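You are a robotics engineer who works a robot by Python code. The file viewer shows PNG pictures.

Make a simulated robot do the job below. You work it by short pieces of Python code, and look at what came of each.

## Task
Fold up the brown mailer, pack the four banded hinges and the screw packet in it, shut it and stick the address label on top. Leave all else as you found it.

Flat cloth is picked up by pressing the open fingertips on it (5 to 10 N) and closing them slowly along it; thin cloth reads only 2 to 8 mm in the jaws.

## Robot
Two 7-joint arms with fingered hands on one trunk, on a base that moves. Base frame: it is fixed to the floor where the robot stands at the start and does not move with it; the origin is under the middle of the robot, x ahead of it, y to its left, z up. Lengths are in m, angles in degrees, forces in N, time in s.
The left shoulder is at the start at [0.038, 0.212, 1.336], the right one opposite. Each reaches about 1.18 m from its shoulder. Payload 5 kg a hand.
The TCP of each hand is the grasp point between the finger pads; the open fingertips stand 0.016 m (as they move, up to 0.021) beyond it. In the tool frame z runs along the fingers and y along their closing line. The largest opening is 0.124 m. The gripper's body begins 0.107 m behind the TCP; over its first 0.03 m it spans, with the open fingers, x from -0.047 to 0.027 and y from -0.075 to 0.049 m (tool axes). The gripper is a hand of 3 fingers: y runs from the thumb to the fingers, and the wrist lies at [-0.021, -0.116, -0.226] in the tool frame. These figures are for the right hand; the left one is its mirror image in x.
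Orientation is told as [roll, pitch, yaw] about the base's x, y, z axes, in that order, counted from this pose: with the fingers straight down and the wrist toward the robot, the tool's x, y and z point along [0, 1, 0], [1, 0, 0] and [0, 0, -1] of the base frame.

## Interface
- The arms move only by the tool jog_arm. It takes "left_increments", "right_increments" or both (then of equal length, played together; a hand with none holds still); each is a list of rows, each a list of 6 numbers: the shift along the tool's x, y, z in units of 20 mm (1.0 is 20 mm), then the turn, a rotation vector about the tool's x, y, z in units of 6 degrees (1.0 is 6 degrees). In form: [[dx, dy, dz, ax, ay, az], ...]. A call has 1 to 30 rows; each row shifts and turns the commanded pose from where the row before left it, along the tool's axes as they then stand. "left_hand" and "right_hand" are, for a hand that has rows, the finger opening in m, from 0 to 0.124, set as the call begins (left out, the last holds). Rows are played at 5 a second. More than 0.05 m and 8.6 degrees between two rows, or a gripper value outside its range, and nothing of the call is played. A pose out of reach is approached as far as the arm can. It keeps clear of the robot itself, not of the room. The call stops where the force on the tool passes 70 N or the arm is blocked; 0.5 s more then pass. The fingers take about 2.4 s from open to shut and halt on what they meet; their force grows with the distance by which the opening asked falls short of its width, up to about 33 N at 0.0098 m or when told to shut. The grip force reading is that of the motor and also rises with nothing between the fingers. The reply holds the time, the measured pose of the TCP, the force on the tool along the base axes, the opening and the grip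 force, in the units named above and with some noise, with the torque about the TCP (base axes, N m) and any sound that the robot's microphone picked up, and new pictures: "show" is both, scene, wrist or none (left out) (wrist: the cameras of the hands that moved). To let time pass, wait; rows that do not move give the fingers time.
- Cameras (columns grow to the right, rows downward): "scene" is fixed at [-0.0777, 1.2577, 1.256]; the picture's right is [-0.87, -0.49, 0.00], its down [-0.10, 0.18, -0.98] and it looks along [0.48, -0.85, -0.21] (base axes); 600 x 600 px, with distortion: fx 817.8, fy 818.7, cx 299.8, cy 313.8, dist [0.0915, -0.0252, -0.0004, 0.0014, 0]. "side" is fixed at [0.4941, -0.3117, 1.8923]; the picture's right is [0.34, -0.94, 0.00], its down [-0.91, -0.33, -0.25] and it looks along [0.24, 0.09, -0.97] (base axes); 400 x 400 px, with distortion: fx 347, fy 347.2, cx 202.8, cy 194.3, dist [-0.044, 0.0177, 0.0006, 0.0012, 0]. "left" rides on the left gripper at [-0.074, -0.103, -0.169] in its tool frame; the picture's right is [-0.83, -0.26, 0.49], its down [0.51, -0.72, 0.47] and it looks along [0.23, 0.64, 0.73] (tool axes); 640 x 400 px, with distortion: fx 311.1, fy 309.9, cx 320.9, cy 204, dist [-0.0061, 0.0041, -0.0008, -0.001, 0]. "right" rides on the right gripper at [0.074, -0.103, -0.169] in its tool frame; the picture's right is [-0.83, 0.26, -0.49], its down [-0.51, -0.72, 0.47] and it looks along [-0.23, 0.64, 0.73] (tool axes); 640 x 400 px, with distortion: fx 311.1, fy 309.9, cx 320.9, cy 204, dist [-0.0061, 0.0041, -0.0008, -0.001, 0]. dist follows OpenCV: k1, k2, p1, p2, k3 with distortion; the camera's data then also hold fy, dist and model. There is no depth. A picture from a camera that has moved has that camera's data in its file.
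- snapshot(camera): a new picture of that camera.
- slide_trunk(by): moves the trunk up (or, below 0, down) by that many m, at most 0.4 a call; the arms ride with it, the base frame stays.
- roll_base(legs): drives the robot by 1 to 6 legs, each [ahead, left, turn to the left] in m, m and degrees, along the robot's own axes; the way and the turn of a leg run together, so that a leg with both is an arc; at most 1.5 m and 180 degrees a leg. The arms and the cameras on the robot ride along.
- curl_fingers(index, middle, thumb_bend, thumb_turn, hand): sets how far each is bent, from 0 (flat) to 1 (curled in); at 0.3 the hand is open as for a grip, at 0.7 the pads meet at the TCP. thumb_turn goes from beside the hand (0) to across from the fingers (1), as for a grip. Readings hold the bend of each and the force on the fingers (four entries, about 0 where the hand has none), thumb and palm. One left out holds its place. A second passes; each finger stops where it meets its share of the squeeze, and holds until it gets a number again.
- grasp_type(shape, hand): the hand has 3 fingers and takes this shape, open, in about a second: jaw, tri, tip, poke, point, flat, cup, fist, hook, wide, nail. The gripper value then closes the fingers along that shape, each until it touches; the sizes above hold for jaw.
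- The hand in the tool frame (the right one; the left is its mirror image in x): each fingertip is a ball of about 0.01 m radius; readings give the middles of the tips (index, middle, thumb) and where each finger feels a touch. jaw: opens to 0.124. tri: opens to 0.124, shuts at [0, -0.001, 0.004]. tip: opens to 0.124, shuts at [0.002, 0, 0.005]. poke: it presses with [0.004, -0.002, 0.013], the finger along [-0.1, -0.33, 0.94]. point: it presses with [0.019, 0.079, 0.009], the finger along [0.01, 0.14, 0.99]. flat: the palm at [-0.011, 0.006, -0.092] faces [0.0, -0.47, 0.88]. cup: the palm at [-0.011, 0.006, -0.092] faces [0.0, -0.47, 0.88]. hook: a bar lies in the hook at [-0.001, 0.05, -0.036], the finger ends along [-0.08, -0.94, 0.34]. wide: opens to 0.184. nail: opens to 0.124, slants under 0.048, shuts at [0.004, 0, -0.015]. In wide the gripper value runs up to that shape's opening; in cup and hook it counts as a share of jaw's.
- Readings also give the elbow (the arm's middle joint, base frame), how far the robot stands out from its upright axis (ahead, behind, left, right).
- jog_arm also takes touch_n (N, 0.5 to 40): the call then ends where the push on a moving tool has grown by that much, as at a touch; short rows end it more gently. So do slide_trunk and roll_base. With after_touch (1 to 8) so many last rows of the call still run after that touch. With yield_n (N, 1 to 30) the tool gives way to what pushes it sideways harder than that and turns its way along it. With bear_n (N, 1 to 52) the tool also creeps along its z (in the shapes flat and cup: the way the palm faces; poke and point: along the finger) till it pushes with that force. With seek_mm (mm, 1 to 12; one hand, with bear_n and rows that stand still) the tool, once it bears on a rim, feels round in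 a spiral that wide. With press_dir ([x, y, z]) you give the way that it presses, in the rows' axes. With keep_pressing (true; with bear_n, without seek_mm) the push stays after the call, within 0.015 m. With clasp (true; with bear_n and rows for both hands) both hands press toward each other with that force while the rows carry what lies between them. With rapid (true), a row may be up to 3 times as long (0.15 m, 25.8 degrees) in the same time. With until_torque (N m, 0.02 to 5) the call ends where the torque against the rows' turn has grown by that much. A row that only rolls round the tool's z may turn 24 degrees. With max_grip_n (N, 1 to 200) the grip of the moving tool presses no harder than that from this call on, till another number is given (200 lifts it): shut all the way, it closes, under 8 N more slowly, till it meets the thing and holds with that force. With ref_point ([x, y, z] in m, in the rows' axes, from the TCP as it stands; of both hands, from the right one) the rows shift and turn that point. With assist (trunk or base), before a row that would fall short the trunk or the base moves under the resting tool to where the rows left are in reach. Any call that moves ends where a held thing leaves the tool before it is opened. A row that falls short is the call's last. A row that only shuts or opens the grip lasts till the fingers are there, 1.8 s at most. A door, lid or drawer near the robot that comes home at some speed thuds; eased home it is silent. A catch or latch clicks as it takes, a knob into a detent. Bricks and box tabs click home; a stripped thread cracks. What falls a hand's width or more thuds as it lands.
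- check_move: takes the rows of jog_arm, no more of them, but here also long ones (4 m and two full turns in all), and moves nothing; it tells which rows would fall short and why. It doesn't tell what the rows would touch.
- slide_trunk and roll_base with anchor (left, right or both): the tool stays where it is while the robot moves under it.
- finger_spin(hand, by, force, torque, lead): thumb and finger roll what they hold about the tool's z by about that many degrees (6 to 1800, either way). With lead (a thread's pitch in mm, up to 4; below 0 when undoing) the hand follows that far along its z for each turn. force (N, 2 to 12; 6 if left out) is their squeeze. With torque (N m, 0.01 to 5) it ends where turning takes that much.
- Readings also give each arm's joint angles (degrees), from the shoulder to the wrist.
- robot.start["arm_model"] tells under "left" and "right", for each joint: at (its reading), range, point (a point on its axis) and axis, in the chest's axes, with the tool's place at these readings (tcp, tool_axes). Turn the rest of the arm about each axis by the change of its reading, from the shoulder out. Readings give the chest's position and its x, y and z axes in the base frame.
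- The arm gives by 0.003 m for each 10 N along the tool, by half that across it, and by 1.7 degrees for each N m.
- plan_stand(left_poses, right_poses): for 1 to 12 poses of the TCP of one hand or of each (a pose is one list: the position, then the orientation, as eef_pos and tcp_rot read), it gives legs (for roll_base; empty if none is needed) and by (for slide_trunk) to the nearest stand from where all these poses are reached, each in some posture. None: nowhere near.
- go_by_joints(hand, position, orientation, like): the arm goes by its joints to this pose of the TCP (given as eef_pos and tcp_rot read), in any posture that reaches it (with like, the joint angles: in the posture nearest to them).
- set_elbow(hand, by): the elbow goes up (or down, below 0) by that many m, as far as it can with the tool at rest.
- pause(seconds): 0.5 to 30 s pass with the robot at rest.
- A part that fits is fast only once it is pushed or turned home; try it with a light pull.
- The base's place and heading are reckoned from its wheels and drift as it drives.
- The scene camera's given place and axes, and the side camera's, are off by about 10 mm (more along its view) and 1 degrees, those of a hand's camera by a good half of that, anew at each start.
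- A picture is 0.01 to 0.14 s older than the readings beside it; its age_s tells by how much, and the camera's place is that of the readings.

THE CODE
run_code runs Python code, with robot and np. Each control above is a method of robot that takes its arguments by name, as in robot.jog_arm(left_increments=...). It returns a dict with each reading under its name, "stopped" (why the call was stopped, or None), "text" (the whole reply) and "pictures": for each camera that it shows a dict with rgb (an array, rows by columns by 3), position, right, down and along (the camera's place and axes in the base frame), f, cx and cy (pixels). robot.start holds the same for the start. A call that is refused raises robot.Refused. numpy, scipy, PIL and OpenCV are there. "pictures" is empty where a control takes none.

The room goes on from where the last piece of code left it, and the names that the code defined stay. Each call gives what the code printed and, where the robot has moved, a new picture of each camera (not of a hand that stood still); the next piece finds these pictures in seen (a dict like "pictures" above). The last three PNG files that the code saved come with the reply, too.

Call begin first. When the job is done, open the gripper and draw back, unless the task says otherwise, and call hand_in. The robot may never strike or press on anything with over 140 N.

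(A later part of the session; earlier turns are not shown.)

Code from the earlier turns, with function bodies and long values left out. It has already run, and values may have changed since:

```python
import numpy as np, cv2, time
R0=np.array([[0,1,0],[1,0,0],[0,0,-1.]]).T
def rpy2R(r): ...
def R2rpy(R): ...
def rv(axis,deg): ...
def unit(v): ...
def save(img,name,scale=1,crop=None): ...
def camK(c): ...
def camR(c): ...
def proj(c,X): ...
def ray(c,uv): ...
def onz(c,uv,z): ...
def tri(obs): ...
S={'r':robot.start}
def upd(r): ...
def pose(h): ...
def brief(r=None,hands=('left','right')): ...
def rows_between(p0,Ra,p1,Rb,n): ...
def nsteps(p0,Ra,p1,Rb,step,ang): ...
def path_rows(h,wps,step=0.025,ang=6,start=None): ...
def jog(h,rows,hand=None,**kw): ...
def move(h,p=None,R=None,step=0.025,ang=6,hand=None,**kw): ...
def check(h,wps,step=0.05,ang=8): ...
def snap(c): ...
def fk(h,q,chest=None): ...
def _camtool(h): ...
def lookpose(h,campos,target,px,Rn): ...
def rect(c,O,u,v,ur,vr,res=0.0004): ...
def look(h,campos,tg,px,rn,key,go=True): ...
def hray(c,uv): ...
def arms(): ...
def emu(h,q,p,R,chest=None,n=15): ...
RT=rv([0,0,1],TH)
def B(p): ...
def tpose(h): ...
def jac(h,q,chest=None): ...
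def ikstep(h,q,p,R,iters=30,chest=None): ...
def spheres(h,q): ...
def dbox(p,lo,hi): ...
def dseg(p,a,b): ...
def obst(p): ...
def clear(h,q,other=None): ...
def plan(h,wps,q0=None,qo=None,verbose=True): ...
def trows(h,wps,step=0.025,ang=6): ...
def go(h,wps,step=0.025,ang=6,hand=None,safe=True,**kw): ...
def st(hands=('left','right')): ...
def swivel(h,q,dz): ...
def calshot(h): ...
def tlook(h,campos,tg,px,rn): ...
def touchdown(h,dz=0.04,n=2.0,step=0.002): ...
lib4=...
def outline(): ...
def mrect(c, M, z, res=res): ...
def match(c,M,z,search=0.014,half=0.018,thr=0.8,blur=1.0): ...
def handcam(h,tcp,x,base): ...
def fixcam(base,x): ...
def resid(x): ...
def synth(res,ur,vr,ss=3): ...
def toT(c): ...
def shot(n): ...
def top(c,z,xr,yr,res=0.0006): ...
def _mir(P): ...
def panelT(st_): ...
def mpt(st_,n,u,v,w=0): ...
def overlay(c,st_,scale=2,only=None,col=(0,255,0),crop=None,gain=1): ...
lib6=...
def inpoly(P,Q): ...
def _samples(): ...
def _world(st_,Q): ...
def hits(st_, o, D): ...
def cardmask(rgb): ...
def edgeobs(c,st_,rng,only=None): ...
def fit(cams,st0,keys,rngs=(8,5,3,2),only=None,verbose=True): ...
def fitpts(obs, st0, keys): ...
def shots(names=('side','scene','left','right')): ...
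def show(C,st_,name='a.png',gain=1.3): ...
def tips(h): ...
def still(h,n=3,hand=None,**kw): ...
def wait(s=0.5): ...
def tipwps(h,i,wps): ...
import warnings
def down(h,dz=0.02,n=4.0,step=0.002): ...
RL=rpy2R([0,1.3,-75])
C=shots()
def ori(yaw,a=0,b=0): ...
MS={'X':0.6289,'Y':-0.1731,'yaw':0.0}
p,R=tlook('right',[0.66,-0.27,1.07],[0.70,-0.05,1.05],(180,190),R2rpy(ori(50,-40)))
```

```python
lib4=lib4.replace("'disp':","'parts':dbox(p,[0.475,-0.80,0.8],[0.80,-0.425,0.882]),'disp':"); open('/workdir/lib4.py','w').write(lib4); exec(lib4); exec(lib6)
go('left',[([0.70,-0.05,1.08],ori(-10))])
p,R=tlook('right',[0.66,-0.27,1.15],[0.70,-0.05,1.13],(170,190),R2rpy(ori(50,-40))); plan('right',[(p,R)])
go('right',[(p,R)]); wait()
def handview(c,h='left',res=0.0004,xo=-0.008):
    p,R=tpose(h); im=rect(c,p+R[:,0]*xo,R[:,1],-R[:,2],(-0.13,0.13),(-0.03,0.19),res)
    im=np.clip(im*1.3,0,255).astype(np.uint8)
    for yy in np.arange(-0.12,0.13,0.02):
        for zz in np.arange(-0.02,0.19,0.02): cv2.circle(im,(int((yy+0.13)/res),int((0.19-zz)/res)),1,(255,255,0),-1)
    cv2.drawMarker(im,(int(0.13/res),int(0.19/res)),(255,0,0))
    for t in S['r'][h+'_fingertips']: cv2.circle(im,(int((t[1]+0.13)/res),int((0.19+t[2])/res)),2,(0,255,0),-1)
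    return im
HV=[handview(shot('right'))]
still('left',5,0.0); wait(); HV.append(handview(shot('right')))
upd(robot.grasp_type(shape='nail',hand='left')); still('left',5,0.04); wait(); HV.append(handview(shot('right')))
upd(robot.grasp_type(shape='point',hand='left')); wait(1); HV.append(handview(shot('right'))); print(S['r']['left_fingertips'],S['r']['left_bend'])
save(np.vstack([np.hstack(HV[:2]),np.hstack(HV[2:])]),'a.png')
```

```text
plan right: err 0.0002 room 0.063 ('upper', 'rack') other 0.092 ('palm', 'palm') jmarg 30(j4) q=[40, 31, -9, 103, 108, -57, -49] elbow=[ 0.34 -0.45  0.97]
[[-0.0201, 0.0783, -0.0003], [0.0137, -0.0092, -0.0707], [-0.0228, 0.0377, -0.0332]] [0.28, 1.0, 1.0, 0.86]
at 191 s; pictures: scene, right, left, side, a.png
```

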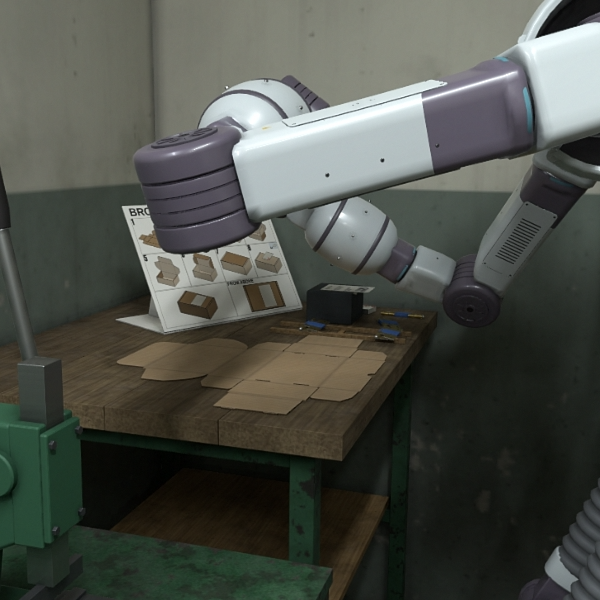

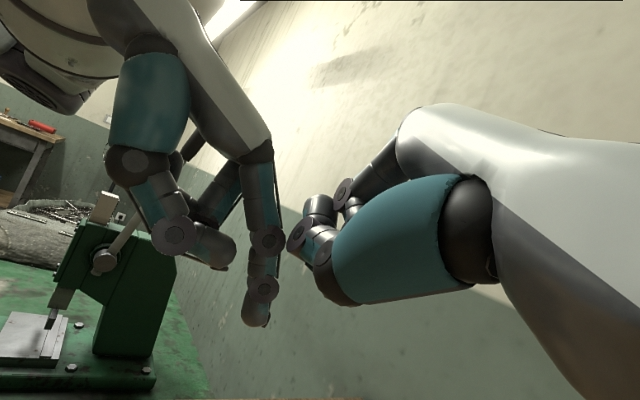

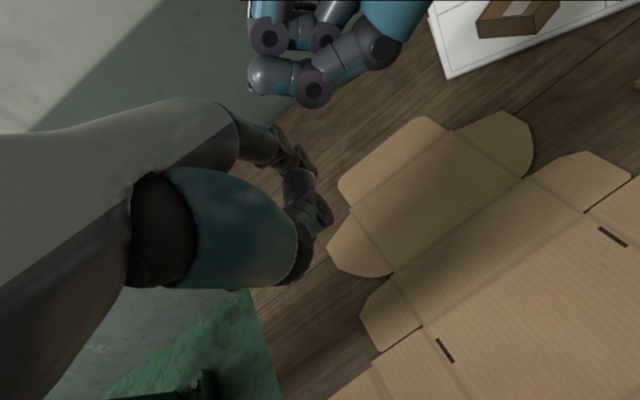

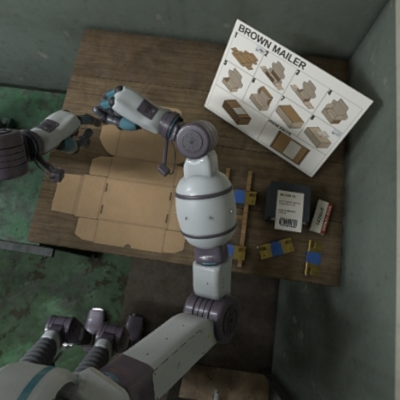

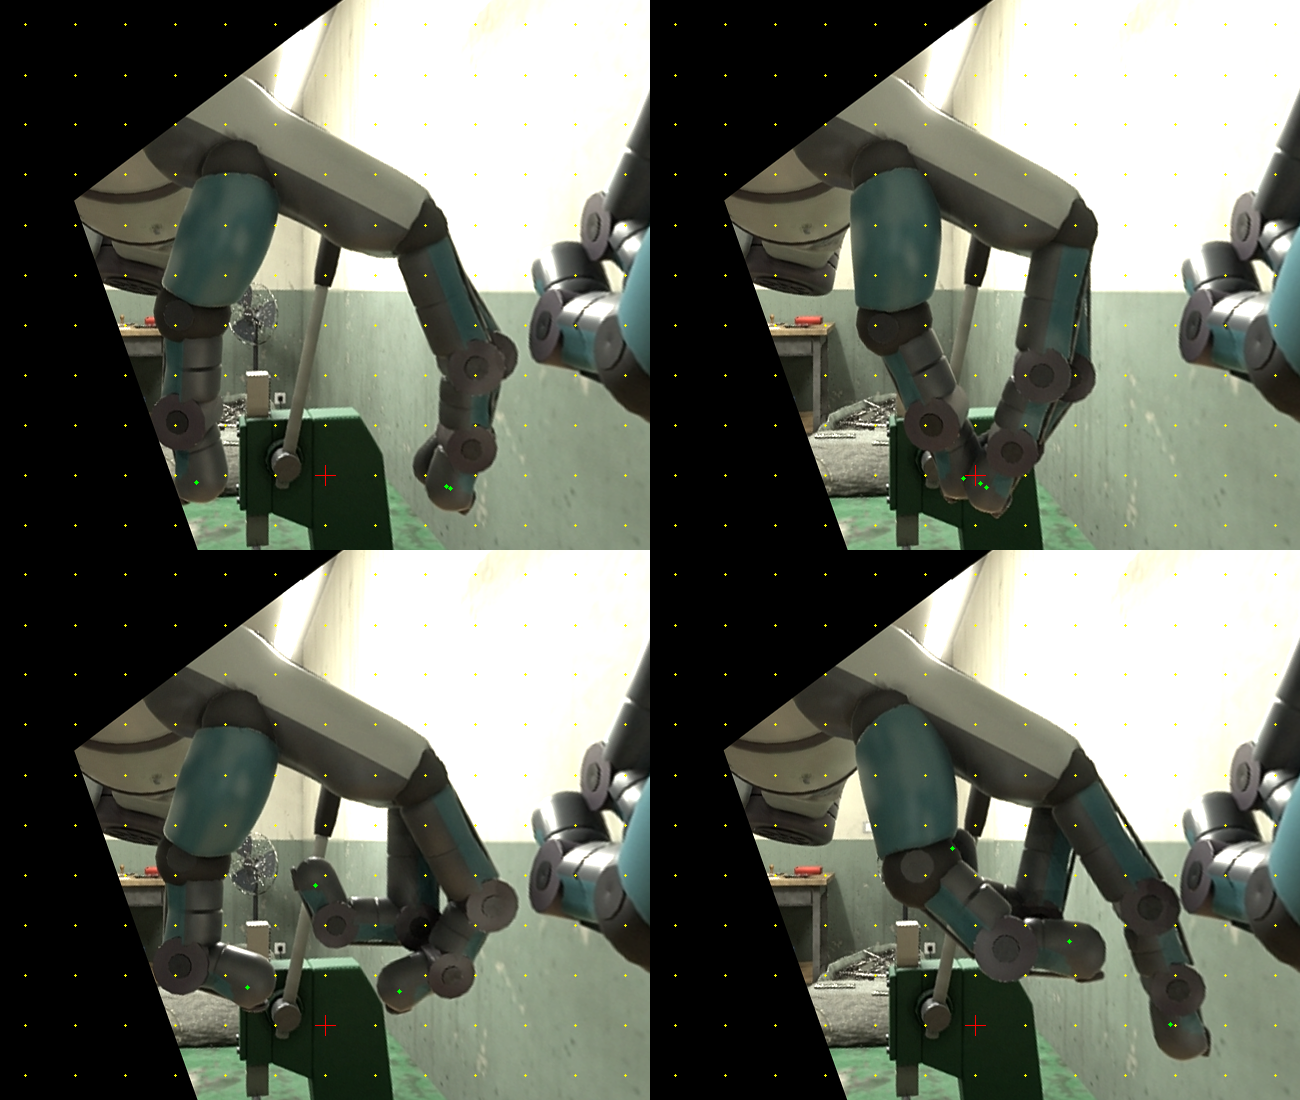

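```python
upd(robot.grasp_type(shape='wide',hand='left')) if False else None
go('right',[([0.72,-0.42,1.08],ori(30,5))]); st(('right',))
upd(robot.grasp_type(shape='wide',hand='left')); still('left',5,0.17); print(S['r']['left_fingertips'],S['r']['left_bend'])
def level(h,yaw,b=0):
    t=np.array(S['r'][h+'_fingertips']); d=(t[0]+t[1])/2-t[2]
    return ori(yaw,-np.degrees(np.arctan2(d[2],d[1])),b)
RL=level('left',-75); print(R2rpy(RL))
t=np.array(S['r']['left_fingertips']); mid=((t[0]+t[1])/2+t[2])/2
go('left',tipwps('left',mid,[([0.645,-0.173,0.95],RL),([0.645,-0.173,0.876],RL)])); print(tips('left'))
down('left',0.02,4)
```

```text
t=194.6 stop=None
  R p=[ 0.7162 -0.4238  1.0776] rpy=[ 0.2  5.1 29.6] F=[-0.5  0.3  0.7] w=0.0002 g=0.0 ff=[0.0, 0.0, 0.0, 0.1, 0.0, 0.0] el=[ 0.25 -0.65  1.18] q=[41, 69, -14, 112, 78, -76, -3]
[[-0.0094, 0.0942, -0.0117], [0.0151, 0.0948, -0.0125], [-0.0002, -0.0951, -0.0125]] [0.19, 0.2, 0.0, 1.0]
[  0.      -0.1209 -75.    ]
[[ 0.6593 -0.2662  0.8747]
 [ 0.6831 -0.2605  0.8754]
 [ 0.6195 -0.0809  0.8751]]
touched tips z [0.8627 0.8619 0.8624] F [-0.3474 -0.1397  1.33  ] [0.0, 0.9, 0.0, 0.1, 0.4, 0.0]
at 203 s; pictures: scene, right, left, side
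```

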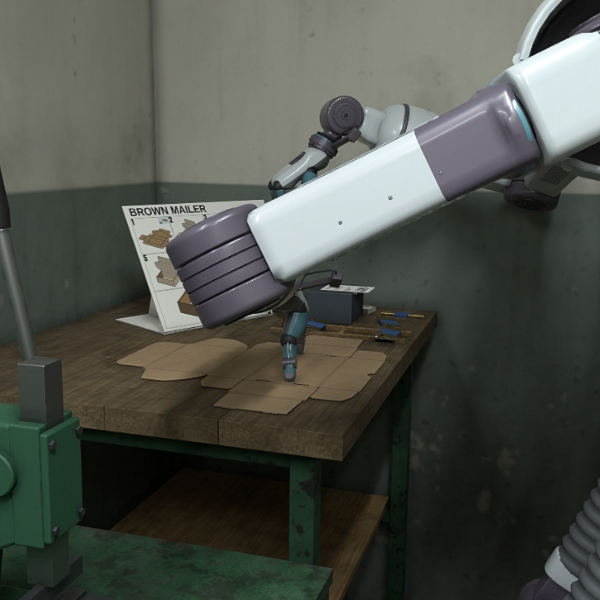

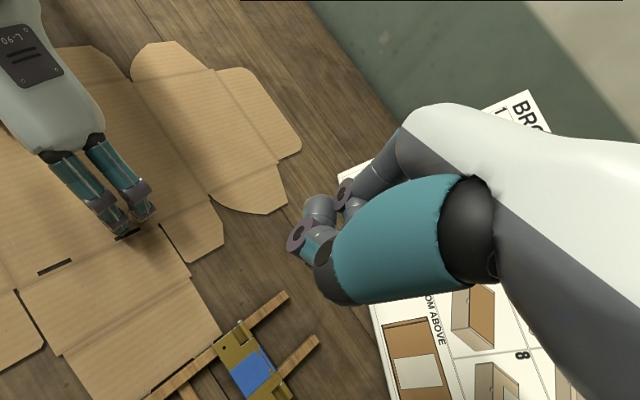

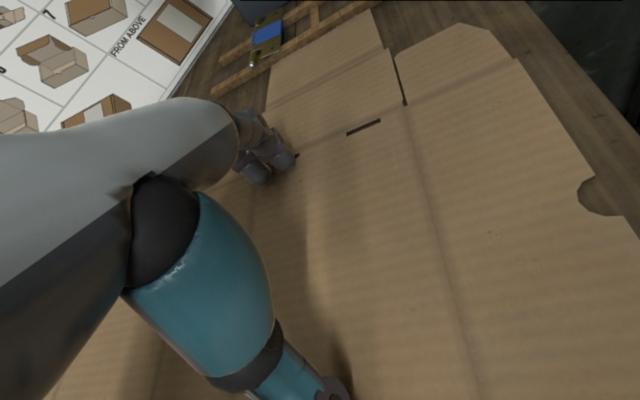

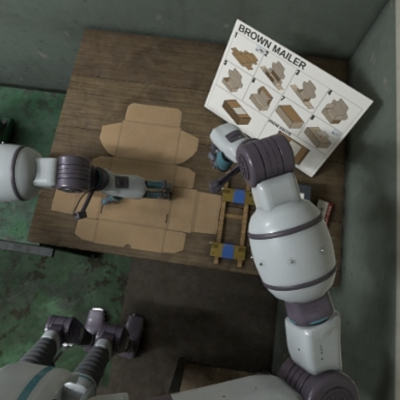

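```python
r=still('left',5,bear_n=5); st(('left',)); print(tips('left'))
p,R=tpose('left')
r=jog('left',trows('left',[(p+[0.0,0.04,0],R)],0.005),bear_n=5); st(('left',)); print(tips('left'))
C=shots(); 
for y0 in (-0.173,-0.133): M_=fit(list(C.values()),{'X':0.629,'Y':y0,'yaw':0},['X','Y','yaw'],rngs=(8,5,3,2))
show(C,M_)
```

```text
t=204.2 stop=None
  L p=[ 0.6423 -0.1736  0.8506] rpy=[  0.1  -0.8 -75. ] F=[-0.3  0.6  3.7] w=0.1699 g=0.0 ff=[0.0, 3.4, 0.0, 0.0, 1.8, 0.0] el=[0.54 0.38 1.12] q=[78, 24, -90, 105, 56, -49, 9]
  extra: {'left_touch': [None, [0.0121, 0.0996, -0.001], [-0.0004, -0.0955, -0.0038]]}
[[ 0.6576 -0.2668  0.8636]
 [ 0.683  -0.2616  0.8634]
 [ 0.6172 -0.0798  0.8622]]
t=206.2 stop=None
  L p=[ 0.6425 -0.134   0.8505] rpy=[  0.2  -0.8 -75.2] F=[-1.4 -1.5  3.4] w=0.1697 g=0.0 ff=[0.1, 2.3, 0.0, 0.0, 1.7, 0.0] el=[0.53 0.41 1.13] q=[78, 28, -89, 108, 58, -48, 7]
  extra: {'left_touch': [None, [0.0121, 0.0985, -0.0021], [0.0002, -0.0967, -0.0027]]}
[[ 0.6574 -0.2273  0.8635]
 [ 0.6812 -0.2218  0.8638]
 [ 0.6177 -0.0402  0.8621]]
fit {'X': 0.6286, 'Y': -0.1635, 'yaw': -0.5} n [198, 456, 75, 150] med 0.38
fit {'X': 0.6286, 'Y': -0.1635, 'yaw': -0.5} n [198, 457, 75, 150] med 0.38
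at 206 s; pictures: scene, left, side, a.png
```

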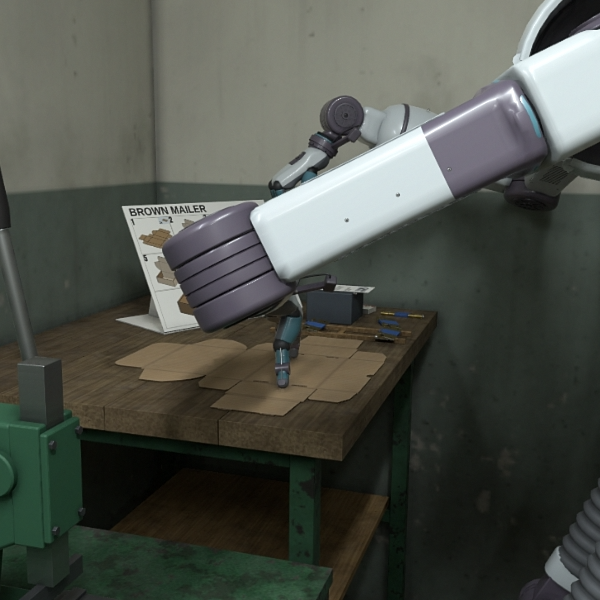

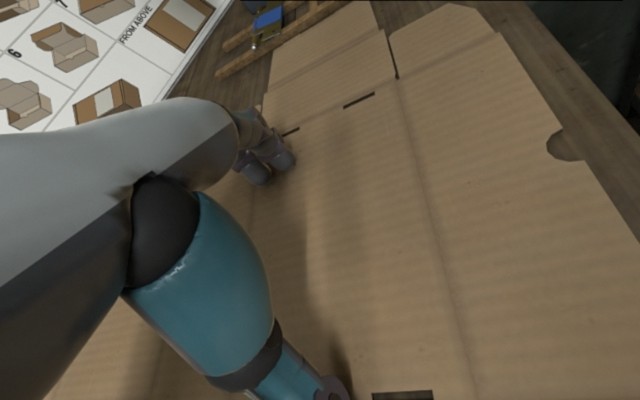

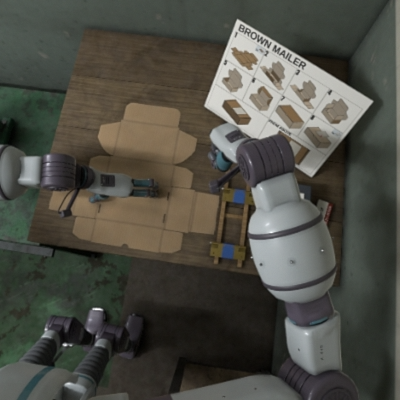

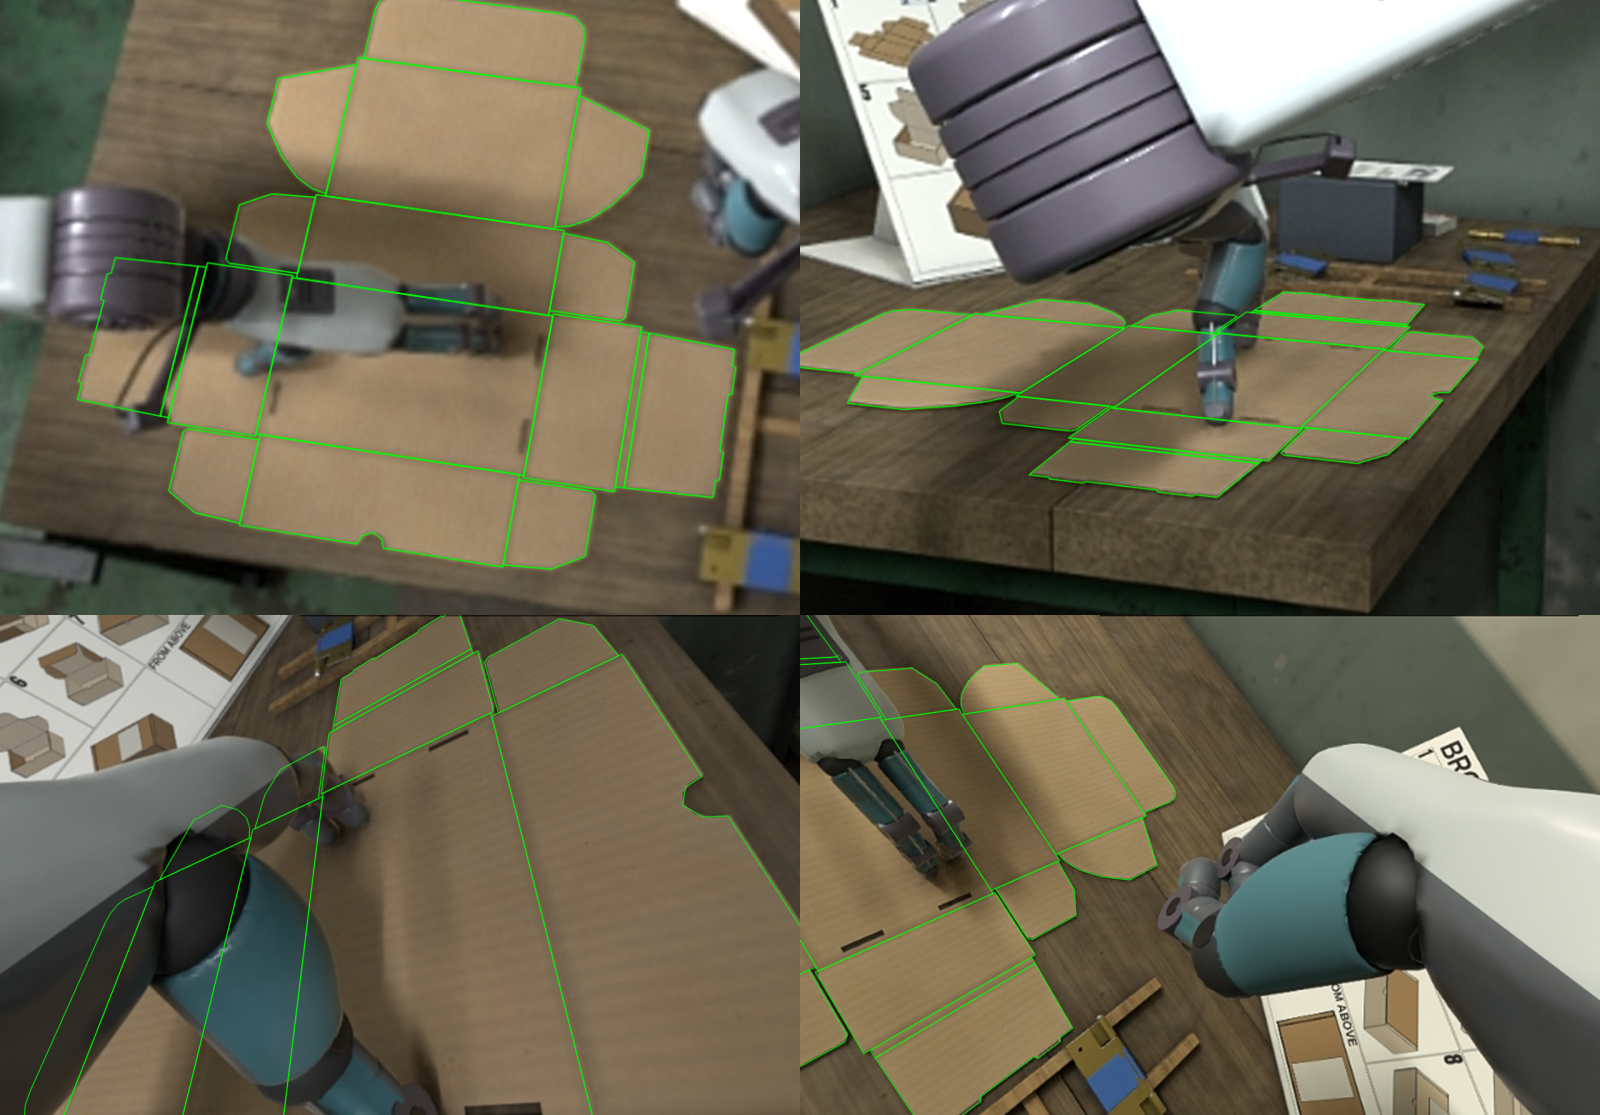

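```python
MS=M_
p,R=tpose('left'); go('left',[(p+[0,0,0.03],R)])
upd(robot.curl_fingers(index=0.1,middle=0.1,hand='left')); wait(); print(S['r']['left_fingertips'],S['r']['left_bend'])
def level3(h,yaw):
    t=np.array(S['r'][h+'_fingertips']); d=(t[0]+t[1])/2-t[2]
    return ori(yaw,-np.degrees(np.arctan2(d[2],d[1])),0)
RL=level3('left',-80)
t=np.array(S['r']['left_fingertips']); mid=((t[0]+t[1])/2+t[2])/2
go('left',tipwps('left',mid,[([0.665,-0.155,0.90],RL),([0.665,-0.155,0.874],RL)])); print(tips('left'))
down('left',0.02,4)
r=still('left',5,bear_n=5); st(('left',)); print(S['r']['left_fingertips'])
p,R=tpose('left')
r=jog('left',trows('left',[(p+[0.0,0.03,0],R)],0.005),bear_n=5); st(('left',)); print(tips('left'))
C=shots(); M_=fit(list(C.values()),{**MS,'Y':MS['Y']+0.015},['X','Y','yaw'],rngs=(12,8,5,3,2))
```

```text
[[-0.0145, 0.1044, -0.0161], [0.0159, 0.1134, -0.0086], [0.0, -0.0969, -0.013]] [0.09, 0.1, 0.08, 1.0]
[[ 0.6671 -0.2552  0.8766]
 [ 0.6983 -0.2593  0.8697]
 [ 0.6452 -0.0544  0.8744]]
touched tips z [0.8679 0.8631 0.8634] F [-0.168   0.5479  3.21  ] [0.0, 0.7, 0.0, 0.1, 0.8, 0.0]
t=213.7 stop=stopped in row 2 (left hand): the held thing left the tool; the commanded pose is now the measured one
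  L p=[ 0.6624 -0.1505  0.8514] rpy=[  0.   -0.2 -80. ] F=[ 0.   0.7 -0.2] w=0.1865 g=1.5 ff=[0.0, 2.8, 0.0, 0.0, 0.0, 0.0] el=[0.54 0.39 1.14] q=[79, 25, -90, 102, 66, -47, -3]
  extra: {'left_touch': [None, [0.0161, 0.1142, -0.0011], None], 'stopped in row 2 (left hand)': 'the held thing left the tool; the commanded pose is now the measured one'}
[[-0.013, 0.1046, -0.0156], [0.0153, 0.1143, -0.0085], [0.0, -0.0961, -0.014]]
t=215.4 stop=None
  L p=[ 0.6616 -0.1202  0.8491] rpy=[ -0.    0.1 -80.1] F=[ 0.6 -1.1  2.4] w=0.1867 g=1.8 ff=[0.0, 0.1, 0.0, 0.1, 2.7, 0.0] el=[0.53 0.42 1.13] q=[79, 28, -90, 104, 66, -47, -4]
  extra: {'left_touch': [None, None, [0.0001, -0.0958, -0.0041]]}
[[ 0.6667 -0.2257  0.865 ]
 [ 0.6968 -0.2342  0.8632]
 [ 0.6451 -0.0256  0.8633]]
fit {'X': 0.6287, 'Y': -0.153, 'yaw': -0.6} n [197, 451, 60, 146] med 0.37
at 215 s; pictures: scene, left, side
```

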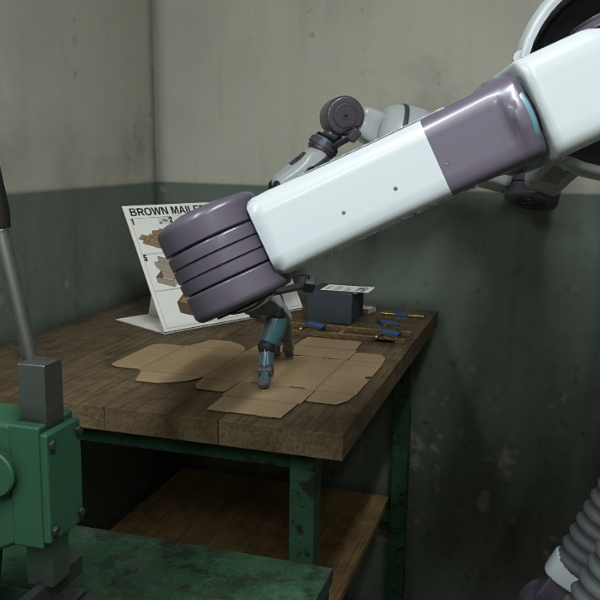

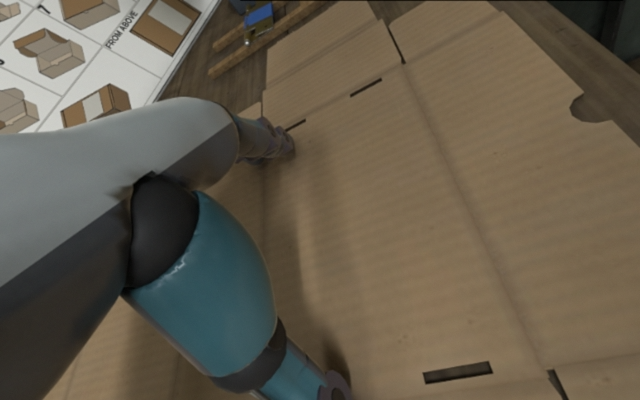

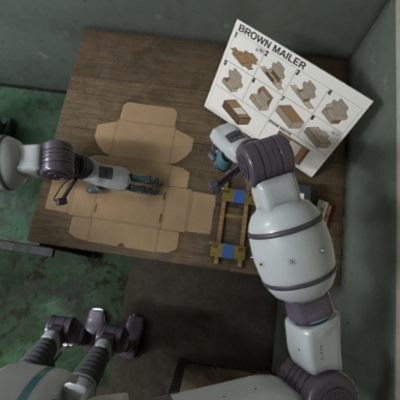

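```python
MS=M_
r=still('left',8,bear_n=12); st(('left',)); print(S['r']['left_fingertips'])
p,R=tpose('left')
r=jog('left',trows('left',[(p+[0.0,0.03,0],R)],0.004)+[[0]*6]*0,bear_n=12); st(('left',)); print(tips('left'))
C=shots(); M_=fit(list(C.values()),{**MS,'Y':MS['Y']+0.015},['X','Y','yaw'],rngs=(12,8,5,3,2))
```

```text
t=217.1 stop=None
  L p=[ 0.6614 -0.1236  0.8497] rpy=[  0.3  -1.1 -80.4] F=[-0.7 -3.1 10.8] w=0.1887 g=6.2 ff=[0.0, 8.0, 0.0, 0.0, 3.9, 0.1] el=[0.53 0.42 1.13] q=[78, 29, -89, 104, 66, -46, -5]
  extra: {'left_touch': [None, [0.0157, 0.1133, -0.0011], [0.0001, -0.0992, -0.0056]]}
[[-0.0131, 0.1047, -0.0161], [0.0158, 0.1129, -0.0082], [0.0004, -0.098, -0.0139]]
t=219.2 stop=None
  L p=[ 0.6609 -0.0929  0.852 ] rpy=[  0.3  -1.1 -80.2] F=[-0.4 -3.7 10.9] w=0.1864 g=5.8 ff=[0.0, 8.0, 0.0, 0.0, 3.4, 0.0] el=[0.52 0.44 1.14] q=[78, 32, -89, 106, 68, -46, -7]
  extra: {'left_touch': [None, [0.0175, 0.1113, 0.0003], [0.0003, -0.0966, -0.0036]]}
[[ 0.6657 -0.198   0.87  ]
 [ 0.6966 -0.1993  0.8609]
 [ 0.6442  0.0019  0.8624]]
fit {'X': 0.6289, 'Y': -0.1401, 'yaw': -0.8} n [199, 448, 53, 144] med 0.33
at 219 s; pictures: scene, left, side
```

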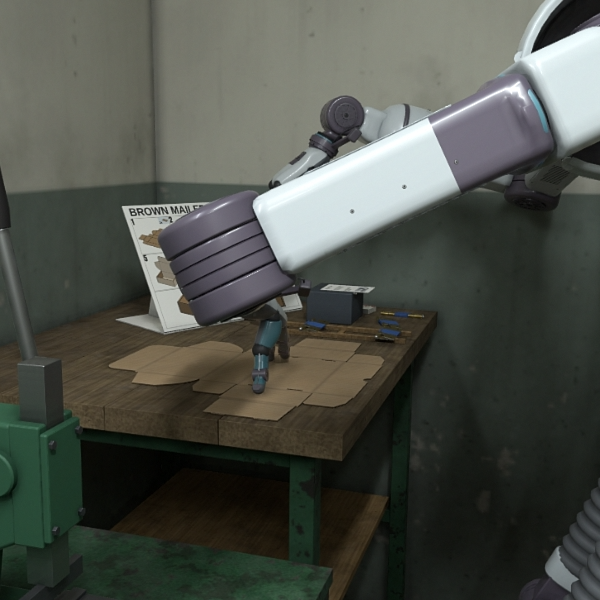

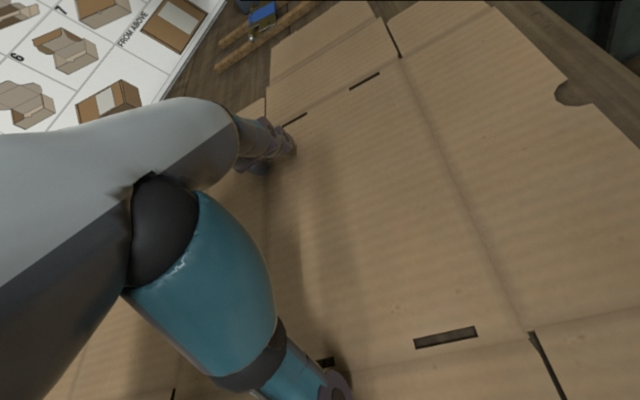

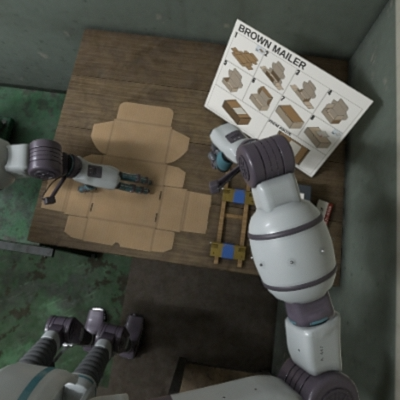

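```python
MS=M_
def up(h,dz=0.03,**kw):
    p,R=tpose(h); return go(h,[(p+[0,0,dz],R)],step=0.01,**kw)
up('left',0.04)
upd(robot.grasp_type(shape='jaw',hand='left')); still('left',5,0.08)
def hold(h,xy,yaw,n=12,zs=0.854,via=0.90):
    RL=level3(h,yaw); t=np.array(S['r'][h+'_fingertips']); mid=((t[0]+t[1])/2+t[2])/2
    go(h,tipwps(h,mid,[([xy[0],xy[1],via],RL),([xy[0],xy[1],zs+0.019],RL)]))
    down(h,0.015,3); r=still(h,6,bear_n=n,keep_pressing=True); st((h,)); return r
hold('left',(MS['X']+0.03,MS['Y']+0.055),-80)
upd(robot.grasp_type(shape='nail',hand='right')); still('right',5,0.045); print(S['r']['right_fingertips'])
RN=ori(10,-10)
plan('right',tipwps('right',2,[([0.50,-0.30,1.0],RN),([0.474,-0.21,0.90],RN),([0.474,-0.21,0.862],RN),([0.55,-0.21,0.91],RN),([0.60,-0.21,0.905],RN)]))
```

```text
STOP stopped in row 3 (left hand): the held thing left the tool; the commanded pose is now the measured one
touched tips z [0.864  0.8643 0.8644] F [0.1099 0.5083 0.5   ] [0.0, 0.0, 0.0, 0.0, 0.1, 0.0]
t=226.7 stop=None
  L p=[ 0.6557 -0.0875  0.8687] rpy=[ -0.1  -0.5 -80. ] F=[-0.6 -0.7 10.9] w=0.0795 g=0.1 ff=[0.0, 5.3, 0.1, 0.0, 7.2, 0.0] el=[0.52 0.45 1.14] q=[79, 33, -88, 108, 68, -48, -6]
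  extra: {'left_still pressing with': 12, 'left_touch': [None, [0.0116, 0.0499, 0.0165], [-0.0053, -0.0585, 0.0149]]}
[[0.0041, 0.0327, -0.0141], [-0.0133, -0.0042, -0.0562], [0.003, -0.0335, -0.0165]]
plan right: err 0.0377 room -0.049 ('elbow', 'rack') other 0.052 ('palm', 'palm') jmarg 0(j4) q=[32, 62, -44, 134, 15, -62, 58] elbow=[ 0.23 -0.62  1.11]
at 232 s; pictures: scene, right, left, side
```

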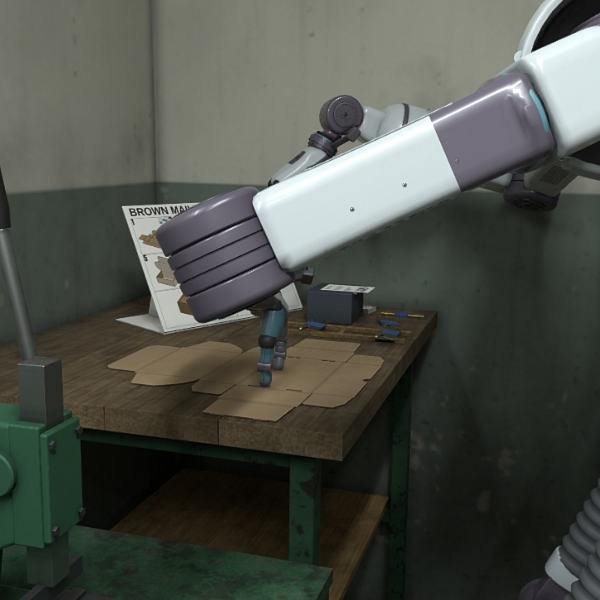

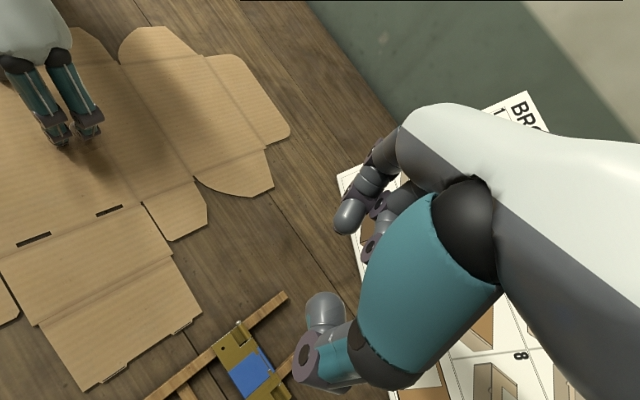

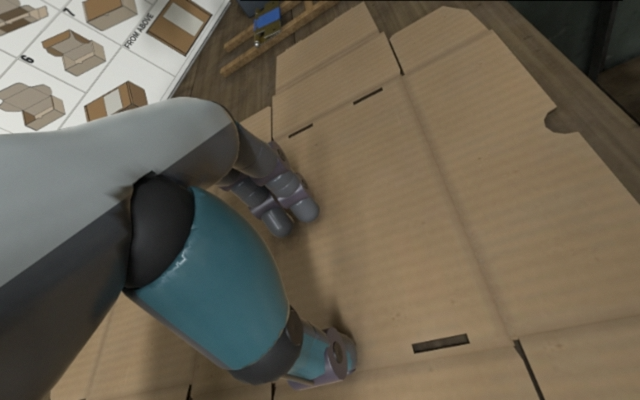

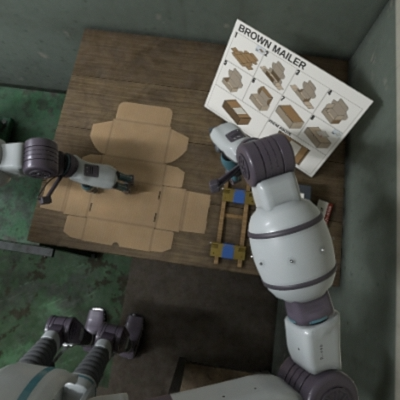

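```python
for yaw in (25,35,45,60):
    RN=ori(yaw,-8); print(yaw,end=' ')
    pl=plan('right',tipwps('right',2,[([0.60,-0.33,0.95],RN),([0.52,-0.25,0.89],RN),([0.476,-0.22,0.875],RN),([0.476,-0.22,0.862],RN)]))
```

```text
25 plan right: err 0.0001 room -0.072 ('elbow', 'rack') other 0.112 ('palm', 'palm') jmarg 2(j4) q=[-8, 53, -12, 140, 22, -52, 24] elbow=[ 0.05 -0.58  1.05]
35 plan right: err 0.0001 room -0.062 ('elbow', 'rack') other 0.108 ('palm', 'palm') jmarg 4(j4) q=[-7, 55, -11, 139, 33, -48, 12] elbow=[ 0.06 -0.59  1.06]
45 plan right: err 0.0000 room -0.046 ('elbow', 'rack') other 0.105 ('palm', 'palm') jmarg 6(j4) q=[-5, 57, -12, 137, 45, -46, -2] elbow=[ 0.08 -0.6   1.08]
60 plan right: err 0.0000 room -0.019 ('elbow', 'rack') other 0.103 ('palm', 'palm') jmarg 9(j4) q=[0, 60, -15, 134, 63, -46, -22] elbow=[ 0.11 -0.62  1.09]
at 232 s; pictures: none, as the robot has not moved
```

```python
for dz in (0.12,0.2,0.28):
    q0=swivel('right',S['r']['right_joint angles'],dz); print('dz',dz,np.round(q0),RT.T@fk('right',q0)[2][3],clear('right',q0)[0])
    for yaw in (0,20,40):
        RN=ori(yaw,-8); print(yaw,end=' ')
        pl=plan('right',tipwps('right',2,[([0.60,-0.33,0.95],RN),([0.52,-0.25,0.89],RN),([0.476,-0.22,0.875],RN),([0.476,-0.22,0.862],RN)]),q0=q0)
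```

```text
dz 0.12 [ 80.  81. -64. 111.  87. -60.  -1.] [ 0.2413 -0.6736  1.3048] (np.float64(0.05825501703433757), 'upper', 'rack')
0 plan right: err 0.0110 room 0.051 ('upper', 'rack') other 0.125 ('palm', 'palm') jmarg 1(j4) q=[28, 70, -61, 143, -5, -70, 82] elbow=[ 0.2  -0.64  1.15]
20 plan right: err 0.0001 room 0.050 ('upper', 'rack') other 0.114 ('palm', 'palm') jmarg 1(j4) q=[49, 77, -81, 141, -2, -50, 74] elbow=[ 0.22 -0.66  1.22]
40 plan right: err 0.0002 room 0.051 ('upper', 'rack') other 0.106 ('palm', 'palm') jmarg 5(j4) q=[48, 79, -77, 138, 13, -32, 49] elbow=[ 0.21 -0.67  1.23]
dz 0.2 [ 144.   79. -135.  111.   94.  -49.   -1.] [ 0.2464 -0.671   1.3847] (np.float64(0.05938672380233234), 'upper', 'rack')
0 plan right: err 0.0109 room 0.054 ('upper', 'rack') other 0.125 ('palm', 'palm') jmarg 1(j4) q=[56, 72, -91, 143, -7, -71, 92] elbow=[ 0.26 -0.65  1.2 ]
20 plan right: err 0.0001 room 0.053 ('upper', 'rack') other 0.114 ('palm', 'palm') jmarg 1(j4) q=[100, 71, -138, 141, -11, -52, 95] elbow=[ 0.31 -0.65  1.29]
40 plan right: err 0.0002 room 0.054 ('upper', 'rack') other 0.106 ('palm', 'palm') jmarg 5(j3) q=[95, 77, -128, 138, -1, -31, 69] elbow=[ 0.27 -0.66  1.29]
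dz 0.28 [ 155.   77. -148.  111.   97.  -45.   -1.] [ 0.2503 -0.6662  1.413 ] (np.float64(0.0604510684282748), 'upper', 'rack')
0 plan right: err 0.0109 room 0.055 ('upper', 'rack') other 0.125 ('palm', 'palm') jmarg 0(j3) q=[58, 72, -94, 143, -7, -71, 93] elbow=[ 0.26 -0.65  1.2 ]
20 plan right: err 0.0000 room 0.054 ('upper', 'rack') other 0.114 ('palm', 'palm') jmarg 0(j3) q=[103, 70, -141, 141, -11, -52, 96] elbow=[ 0.32 -0.65  1.3 ]
40 plan right: err 0.0001 room 0.055 ('upper', 'rack') other 0.106 ('palm', 'palm') jmarg 0(j3) q=[96, 76, -130, 138, -1, -31, 70] elbow=[ 0.28 -0.66  1.29]
at 232 s; pictures: none, as the robot has not moved
```

```python
upd(robot.set_elbow(hand='right',by=0.13)); st(('right',))
def gos(h,wps,**kw):
    for w in wps:
        r=go(h,[w],**kw)
        if r['stopped']: return r
    return r
RN=ori(30,-8)
gos('right',tipwps('right',2,[([0.60,-0.33,0.95],RN),([0.52,-0.25,0.90],RN),([0.475,-0.22,0.885],RN),([0.475,-0.22,0.872],RN)])); st(); print(tips('right'),clear('right',S['r']['right_joint angles']))
C=shots(); MS=fit(list(C.values()),MS,['X','Y','yaw'],rngs=(5,3,2)); show(C,MS)
```

```text
t=234.2 stop=None
  R p=[ 0.7183 -0.4247  1.0792] rpy=[ 0.1  5.1 29.6] F=[ 0.5  0.8 -0.4] w=0.0446 g=0.0 ff=[0.0, 0.1, 0.1, 0.0, 0.0, 0.0] el=[ 0.24 -0.68  1.31] q=[87, 82, -71, 111, 88, -59, -1]
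  extra: {'left_still pressing with': 12, 'left_touch': [None, [0.011, 0.0483, 0.0162], [0.0016, -0.055, 0.0152]]}
t=239.6 stop=None
  L p=[ 0.6578 -0.088   0.8691] rpy=[  0.3  -1.1 -80.2] F=[ 0.9  1.5 12.1] w=0.0797 g=0.0 ff=[0.0, 8.9, 0.0, 0.0, 14.7, 0.0] el=[0.51 0.45 1.14] q=[78, 33, -87, 108, 68, -47, -6]
  R p=[ 0.5083 -0.2057  0.8599] rpy=[ 0.  -7.7 30.3] F=[-0.6 -0.4  0.2] w=0.0451 g=0.0 ff=[0.0, 0.0, 0.0, 0.1, 0.0, 0.1] el=[ 0.22 -0.67  1.24] q=[54, 79, -84, 140, 4, -41, 64]
  extra: {'left_still pressing with': 12, 'left_touch': [None, [0.0109, 0.0486, 0.0157], [0.0015, -0.056, 0.0147]]}
[[ 0.5326 -0.1867  0.8783]
 [ 0.5049 -0.223   0.915 ]
 [ 0.4762 -0.2209  0.8718]] ((np.float64(0.05448378990534895), 'upper', 'rack'), (9, '', ''))
fit {'X': 0.6285, 'Y': -0.1374, 'yaw': -0.7} n [191, 424, 76, 183] med 0.36
at 240 s; pictures: scene, right, left, side, a.png
```

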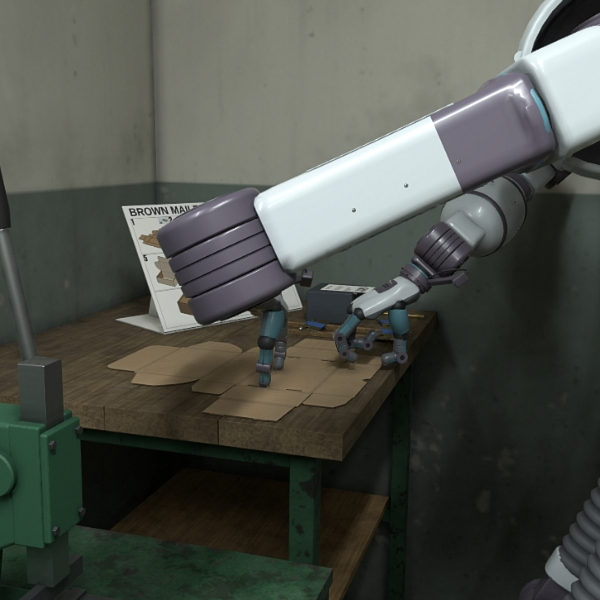

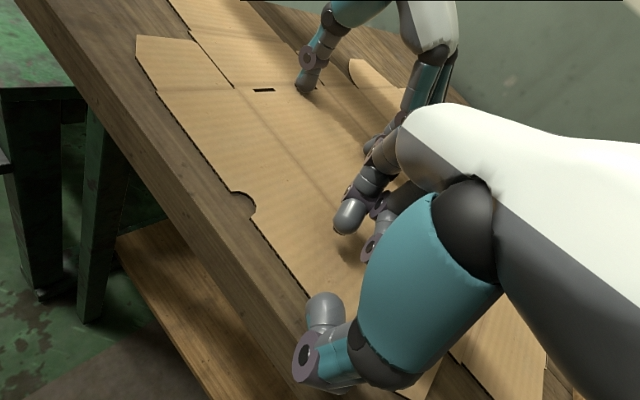

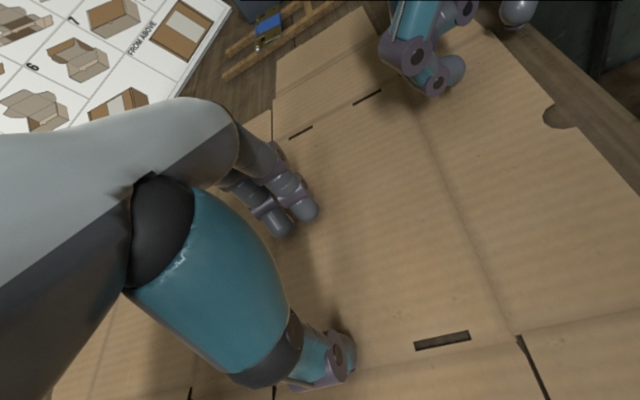

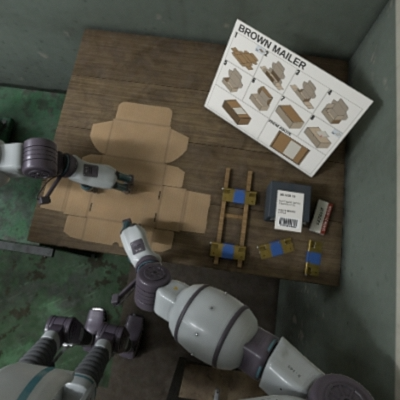

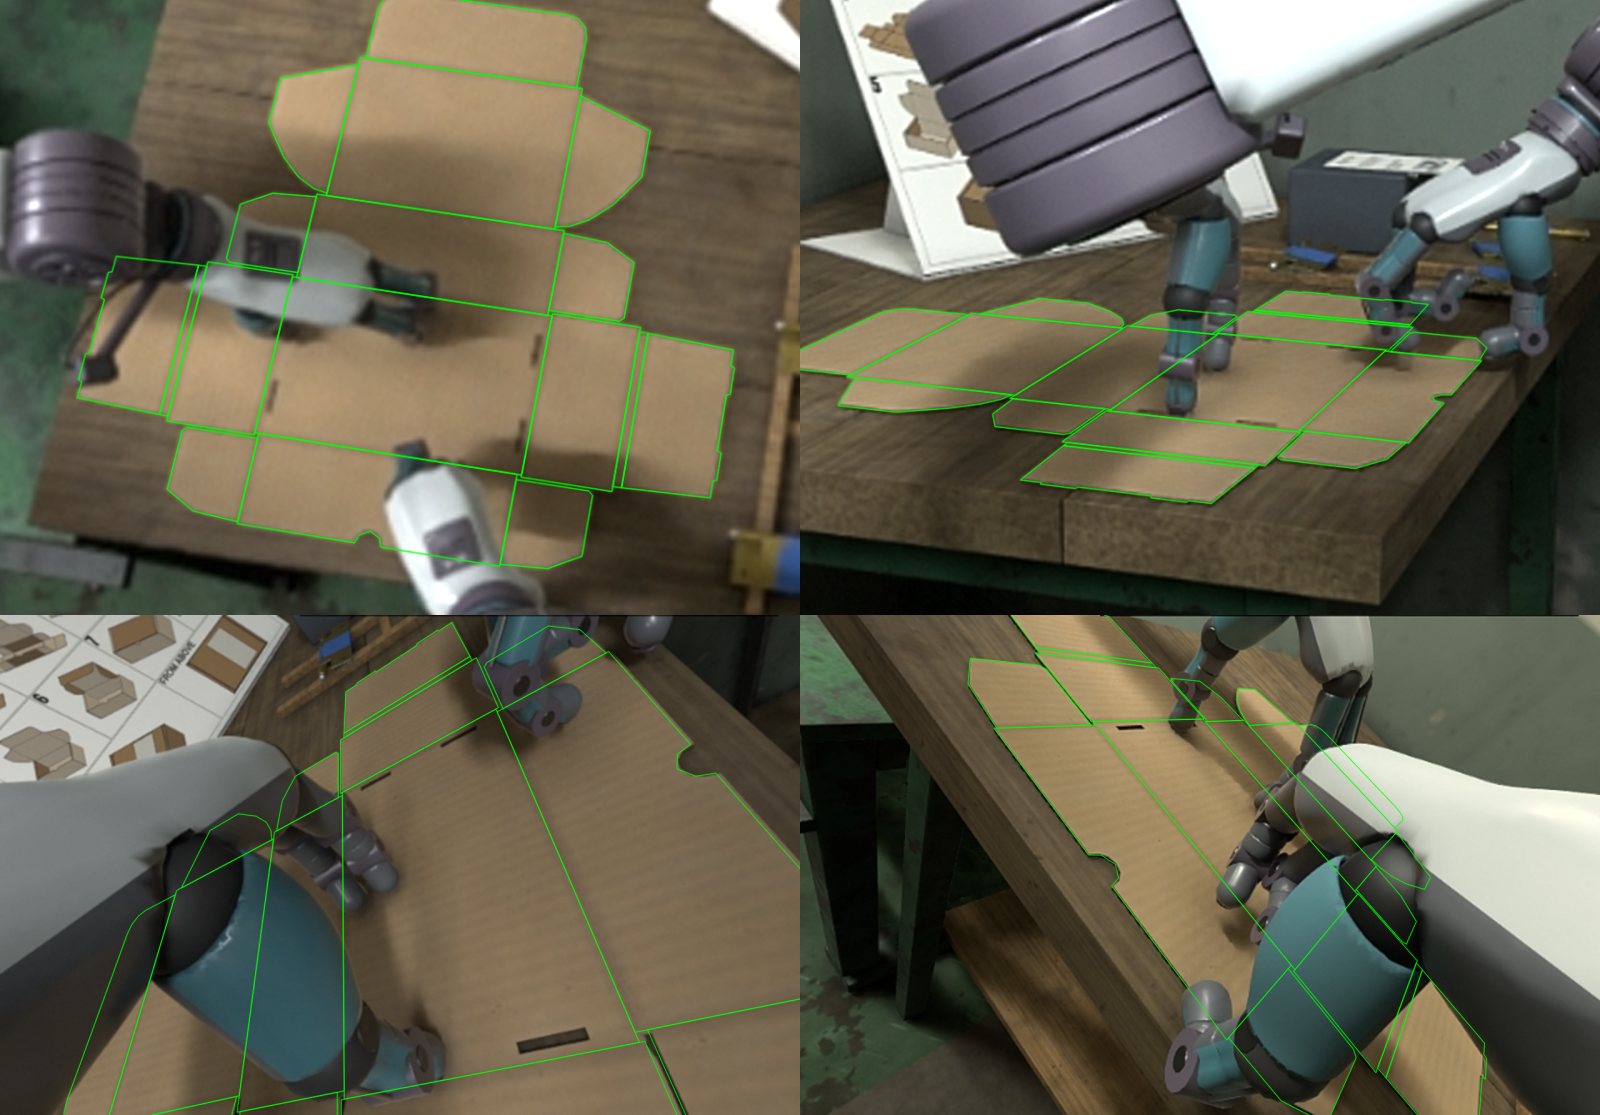

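```python
down('right',0.016,2.5); st(('right',))
r=still('right',5,bear_n=3); st(('right',))
def touchT(h):
    p,R=tpose(h); return [None if t is None else np.round(p+R@np.array(t),4).tolist() for t in S['last'].get(h+'_touch',[None]*3)]
for i in range(4):
    p,R=tpose('right')
    r=jog('right',trows('right',[(p+[0.003,0.001,0],R)],0.002)+[[0]*6]*3,bear_n=3)
    print(tips('right')[2],'F',RT.T@np.array(r.get('right_mean force',r['right_force'])),r['right_finger forces'],touchT('right')[2])
    if (RT.T@np.array(r.get('right_mean force',r['right_force'])))[0]<-4: break
c=shot('right'); save(c['rgb'],'a.png',5,(220,220,420,380))
c=shot('scene'); save(c['rgb'],'b.png',8,(330,320,430,390))
```

```text
touched tips z [0.867  0.9039 0.8609] F [-0.9954  0.3175  1.98  ] [0.1, 0.1, 0.1, 0.1, 2.2, 0.1]
t=242.3 stop=None
  R p=[ 0.5063 -0.2057  0.8487] rpy=[-0.1 -7.6 30.2] F=[-1.   0.3  2. ] w=0.0442 g=0.1 ff=[0.1, 0.1, 0.1, 0.1, 2.2, 0.1] el=[ 0.22 -0.67  1.23] q=[53, 78, -84, 140, 3, -40, 65]
  extra: {'left_still pressing with': 12, 'left_touch': [[-0.0145, 0.0525, 0.0165], [0.0117, 0.0491, 0.016], [0.0025, -0.0558, 0.0144]], 'right_touch': [None, None, [0.0028, -0.0348, -0.0061]]}
t=243.8 stop=None
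  R p=[ 0.5065 -0.2048  0.8485] rpy=[-0.1 -7.6 30.2] F=[-0.5 -0.1  2.4] w=0.0453 g=0.1 ff=[0.1, 0.1, 0.0, 0.0, 2.1, 0.0] el=[ 0.22 -0.67  1.23] q=[53, 78, -84, 140, 3, -41, 65]
  extra: {'left_still pressing with': 12, 'left_touch': [[-0.0141, 0.0525, 0.0167], [0.0111, 0.0485, 0.0162], [0.0017, -0.0555, 0.0139]], 'right_touch': [None, None, [0.0025, -0.0353, -0.0068]]}
[ 0.4771 -0.2192  0.8607] F [-1.007  -0.3041  2.39  ] [0.1, 0.0, 0.0, 0.0, 2.0, 0.0] [0.4787, -0.2196, 0.8508]
[ 0.4797 -0.2185  0.8621] F [-4.0917 -0.8956  2.53  ] [0.0, 0.1, 0.0, 0.0, 5.7, 0.0] [0.4858, -0.2192, 0.852]
at 247 s; pictures: scene, right, side, a.png, b.png
```

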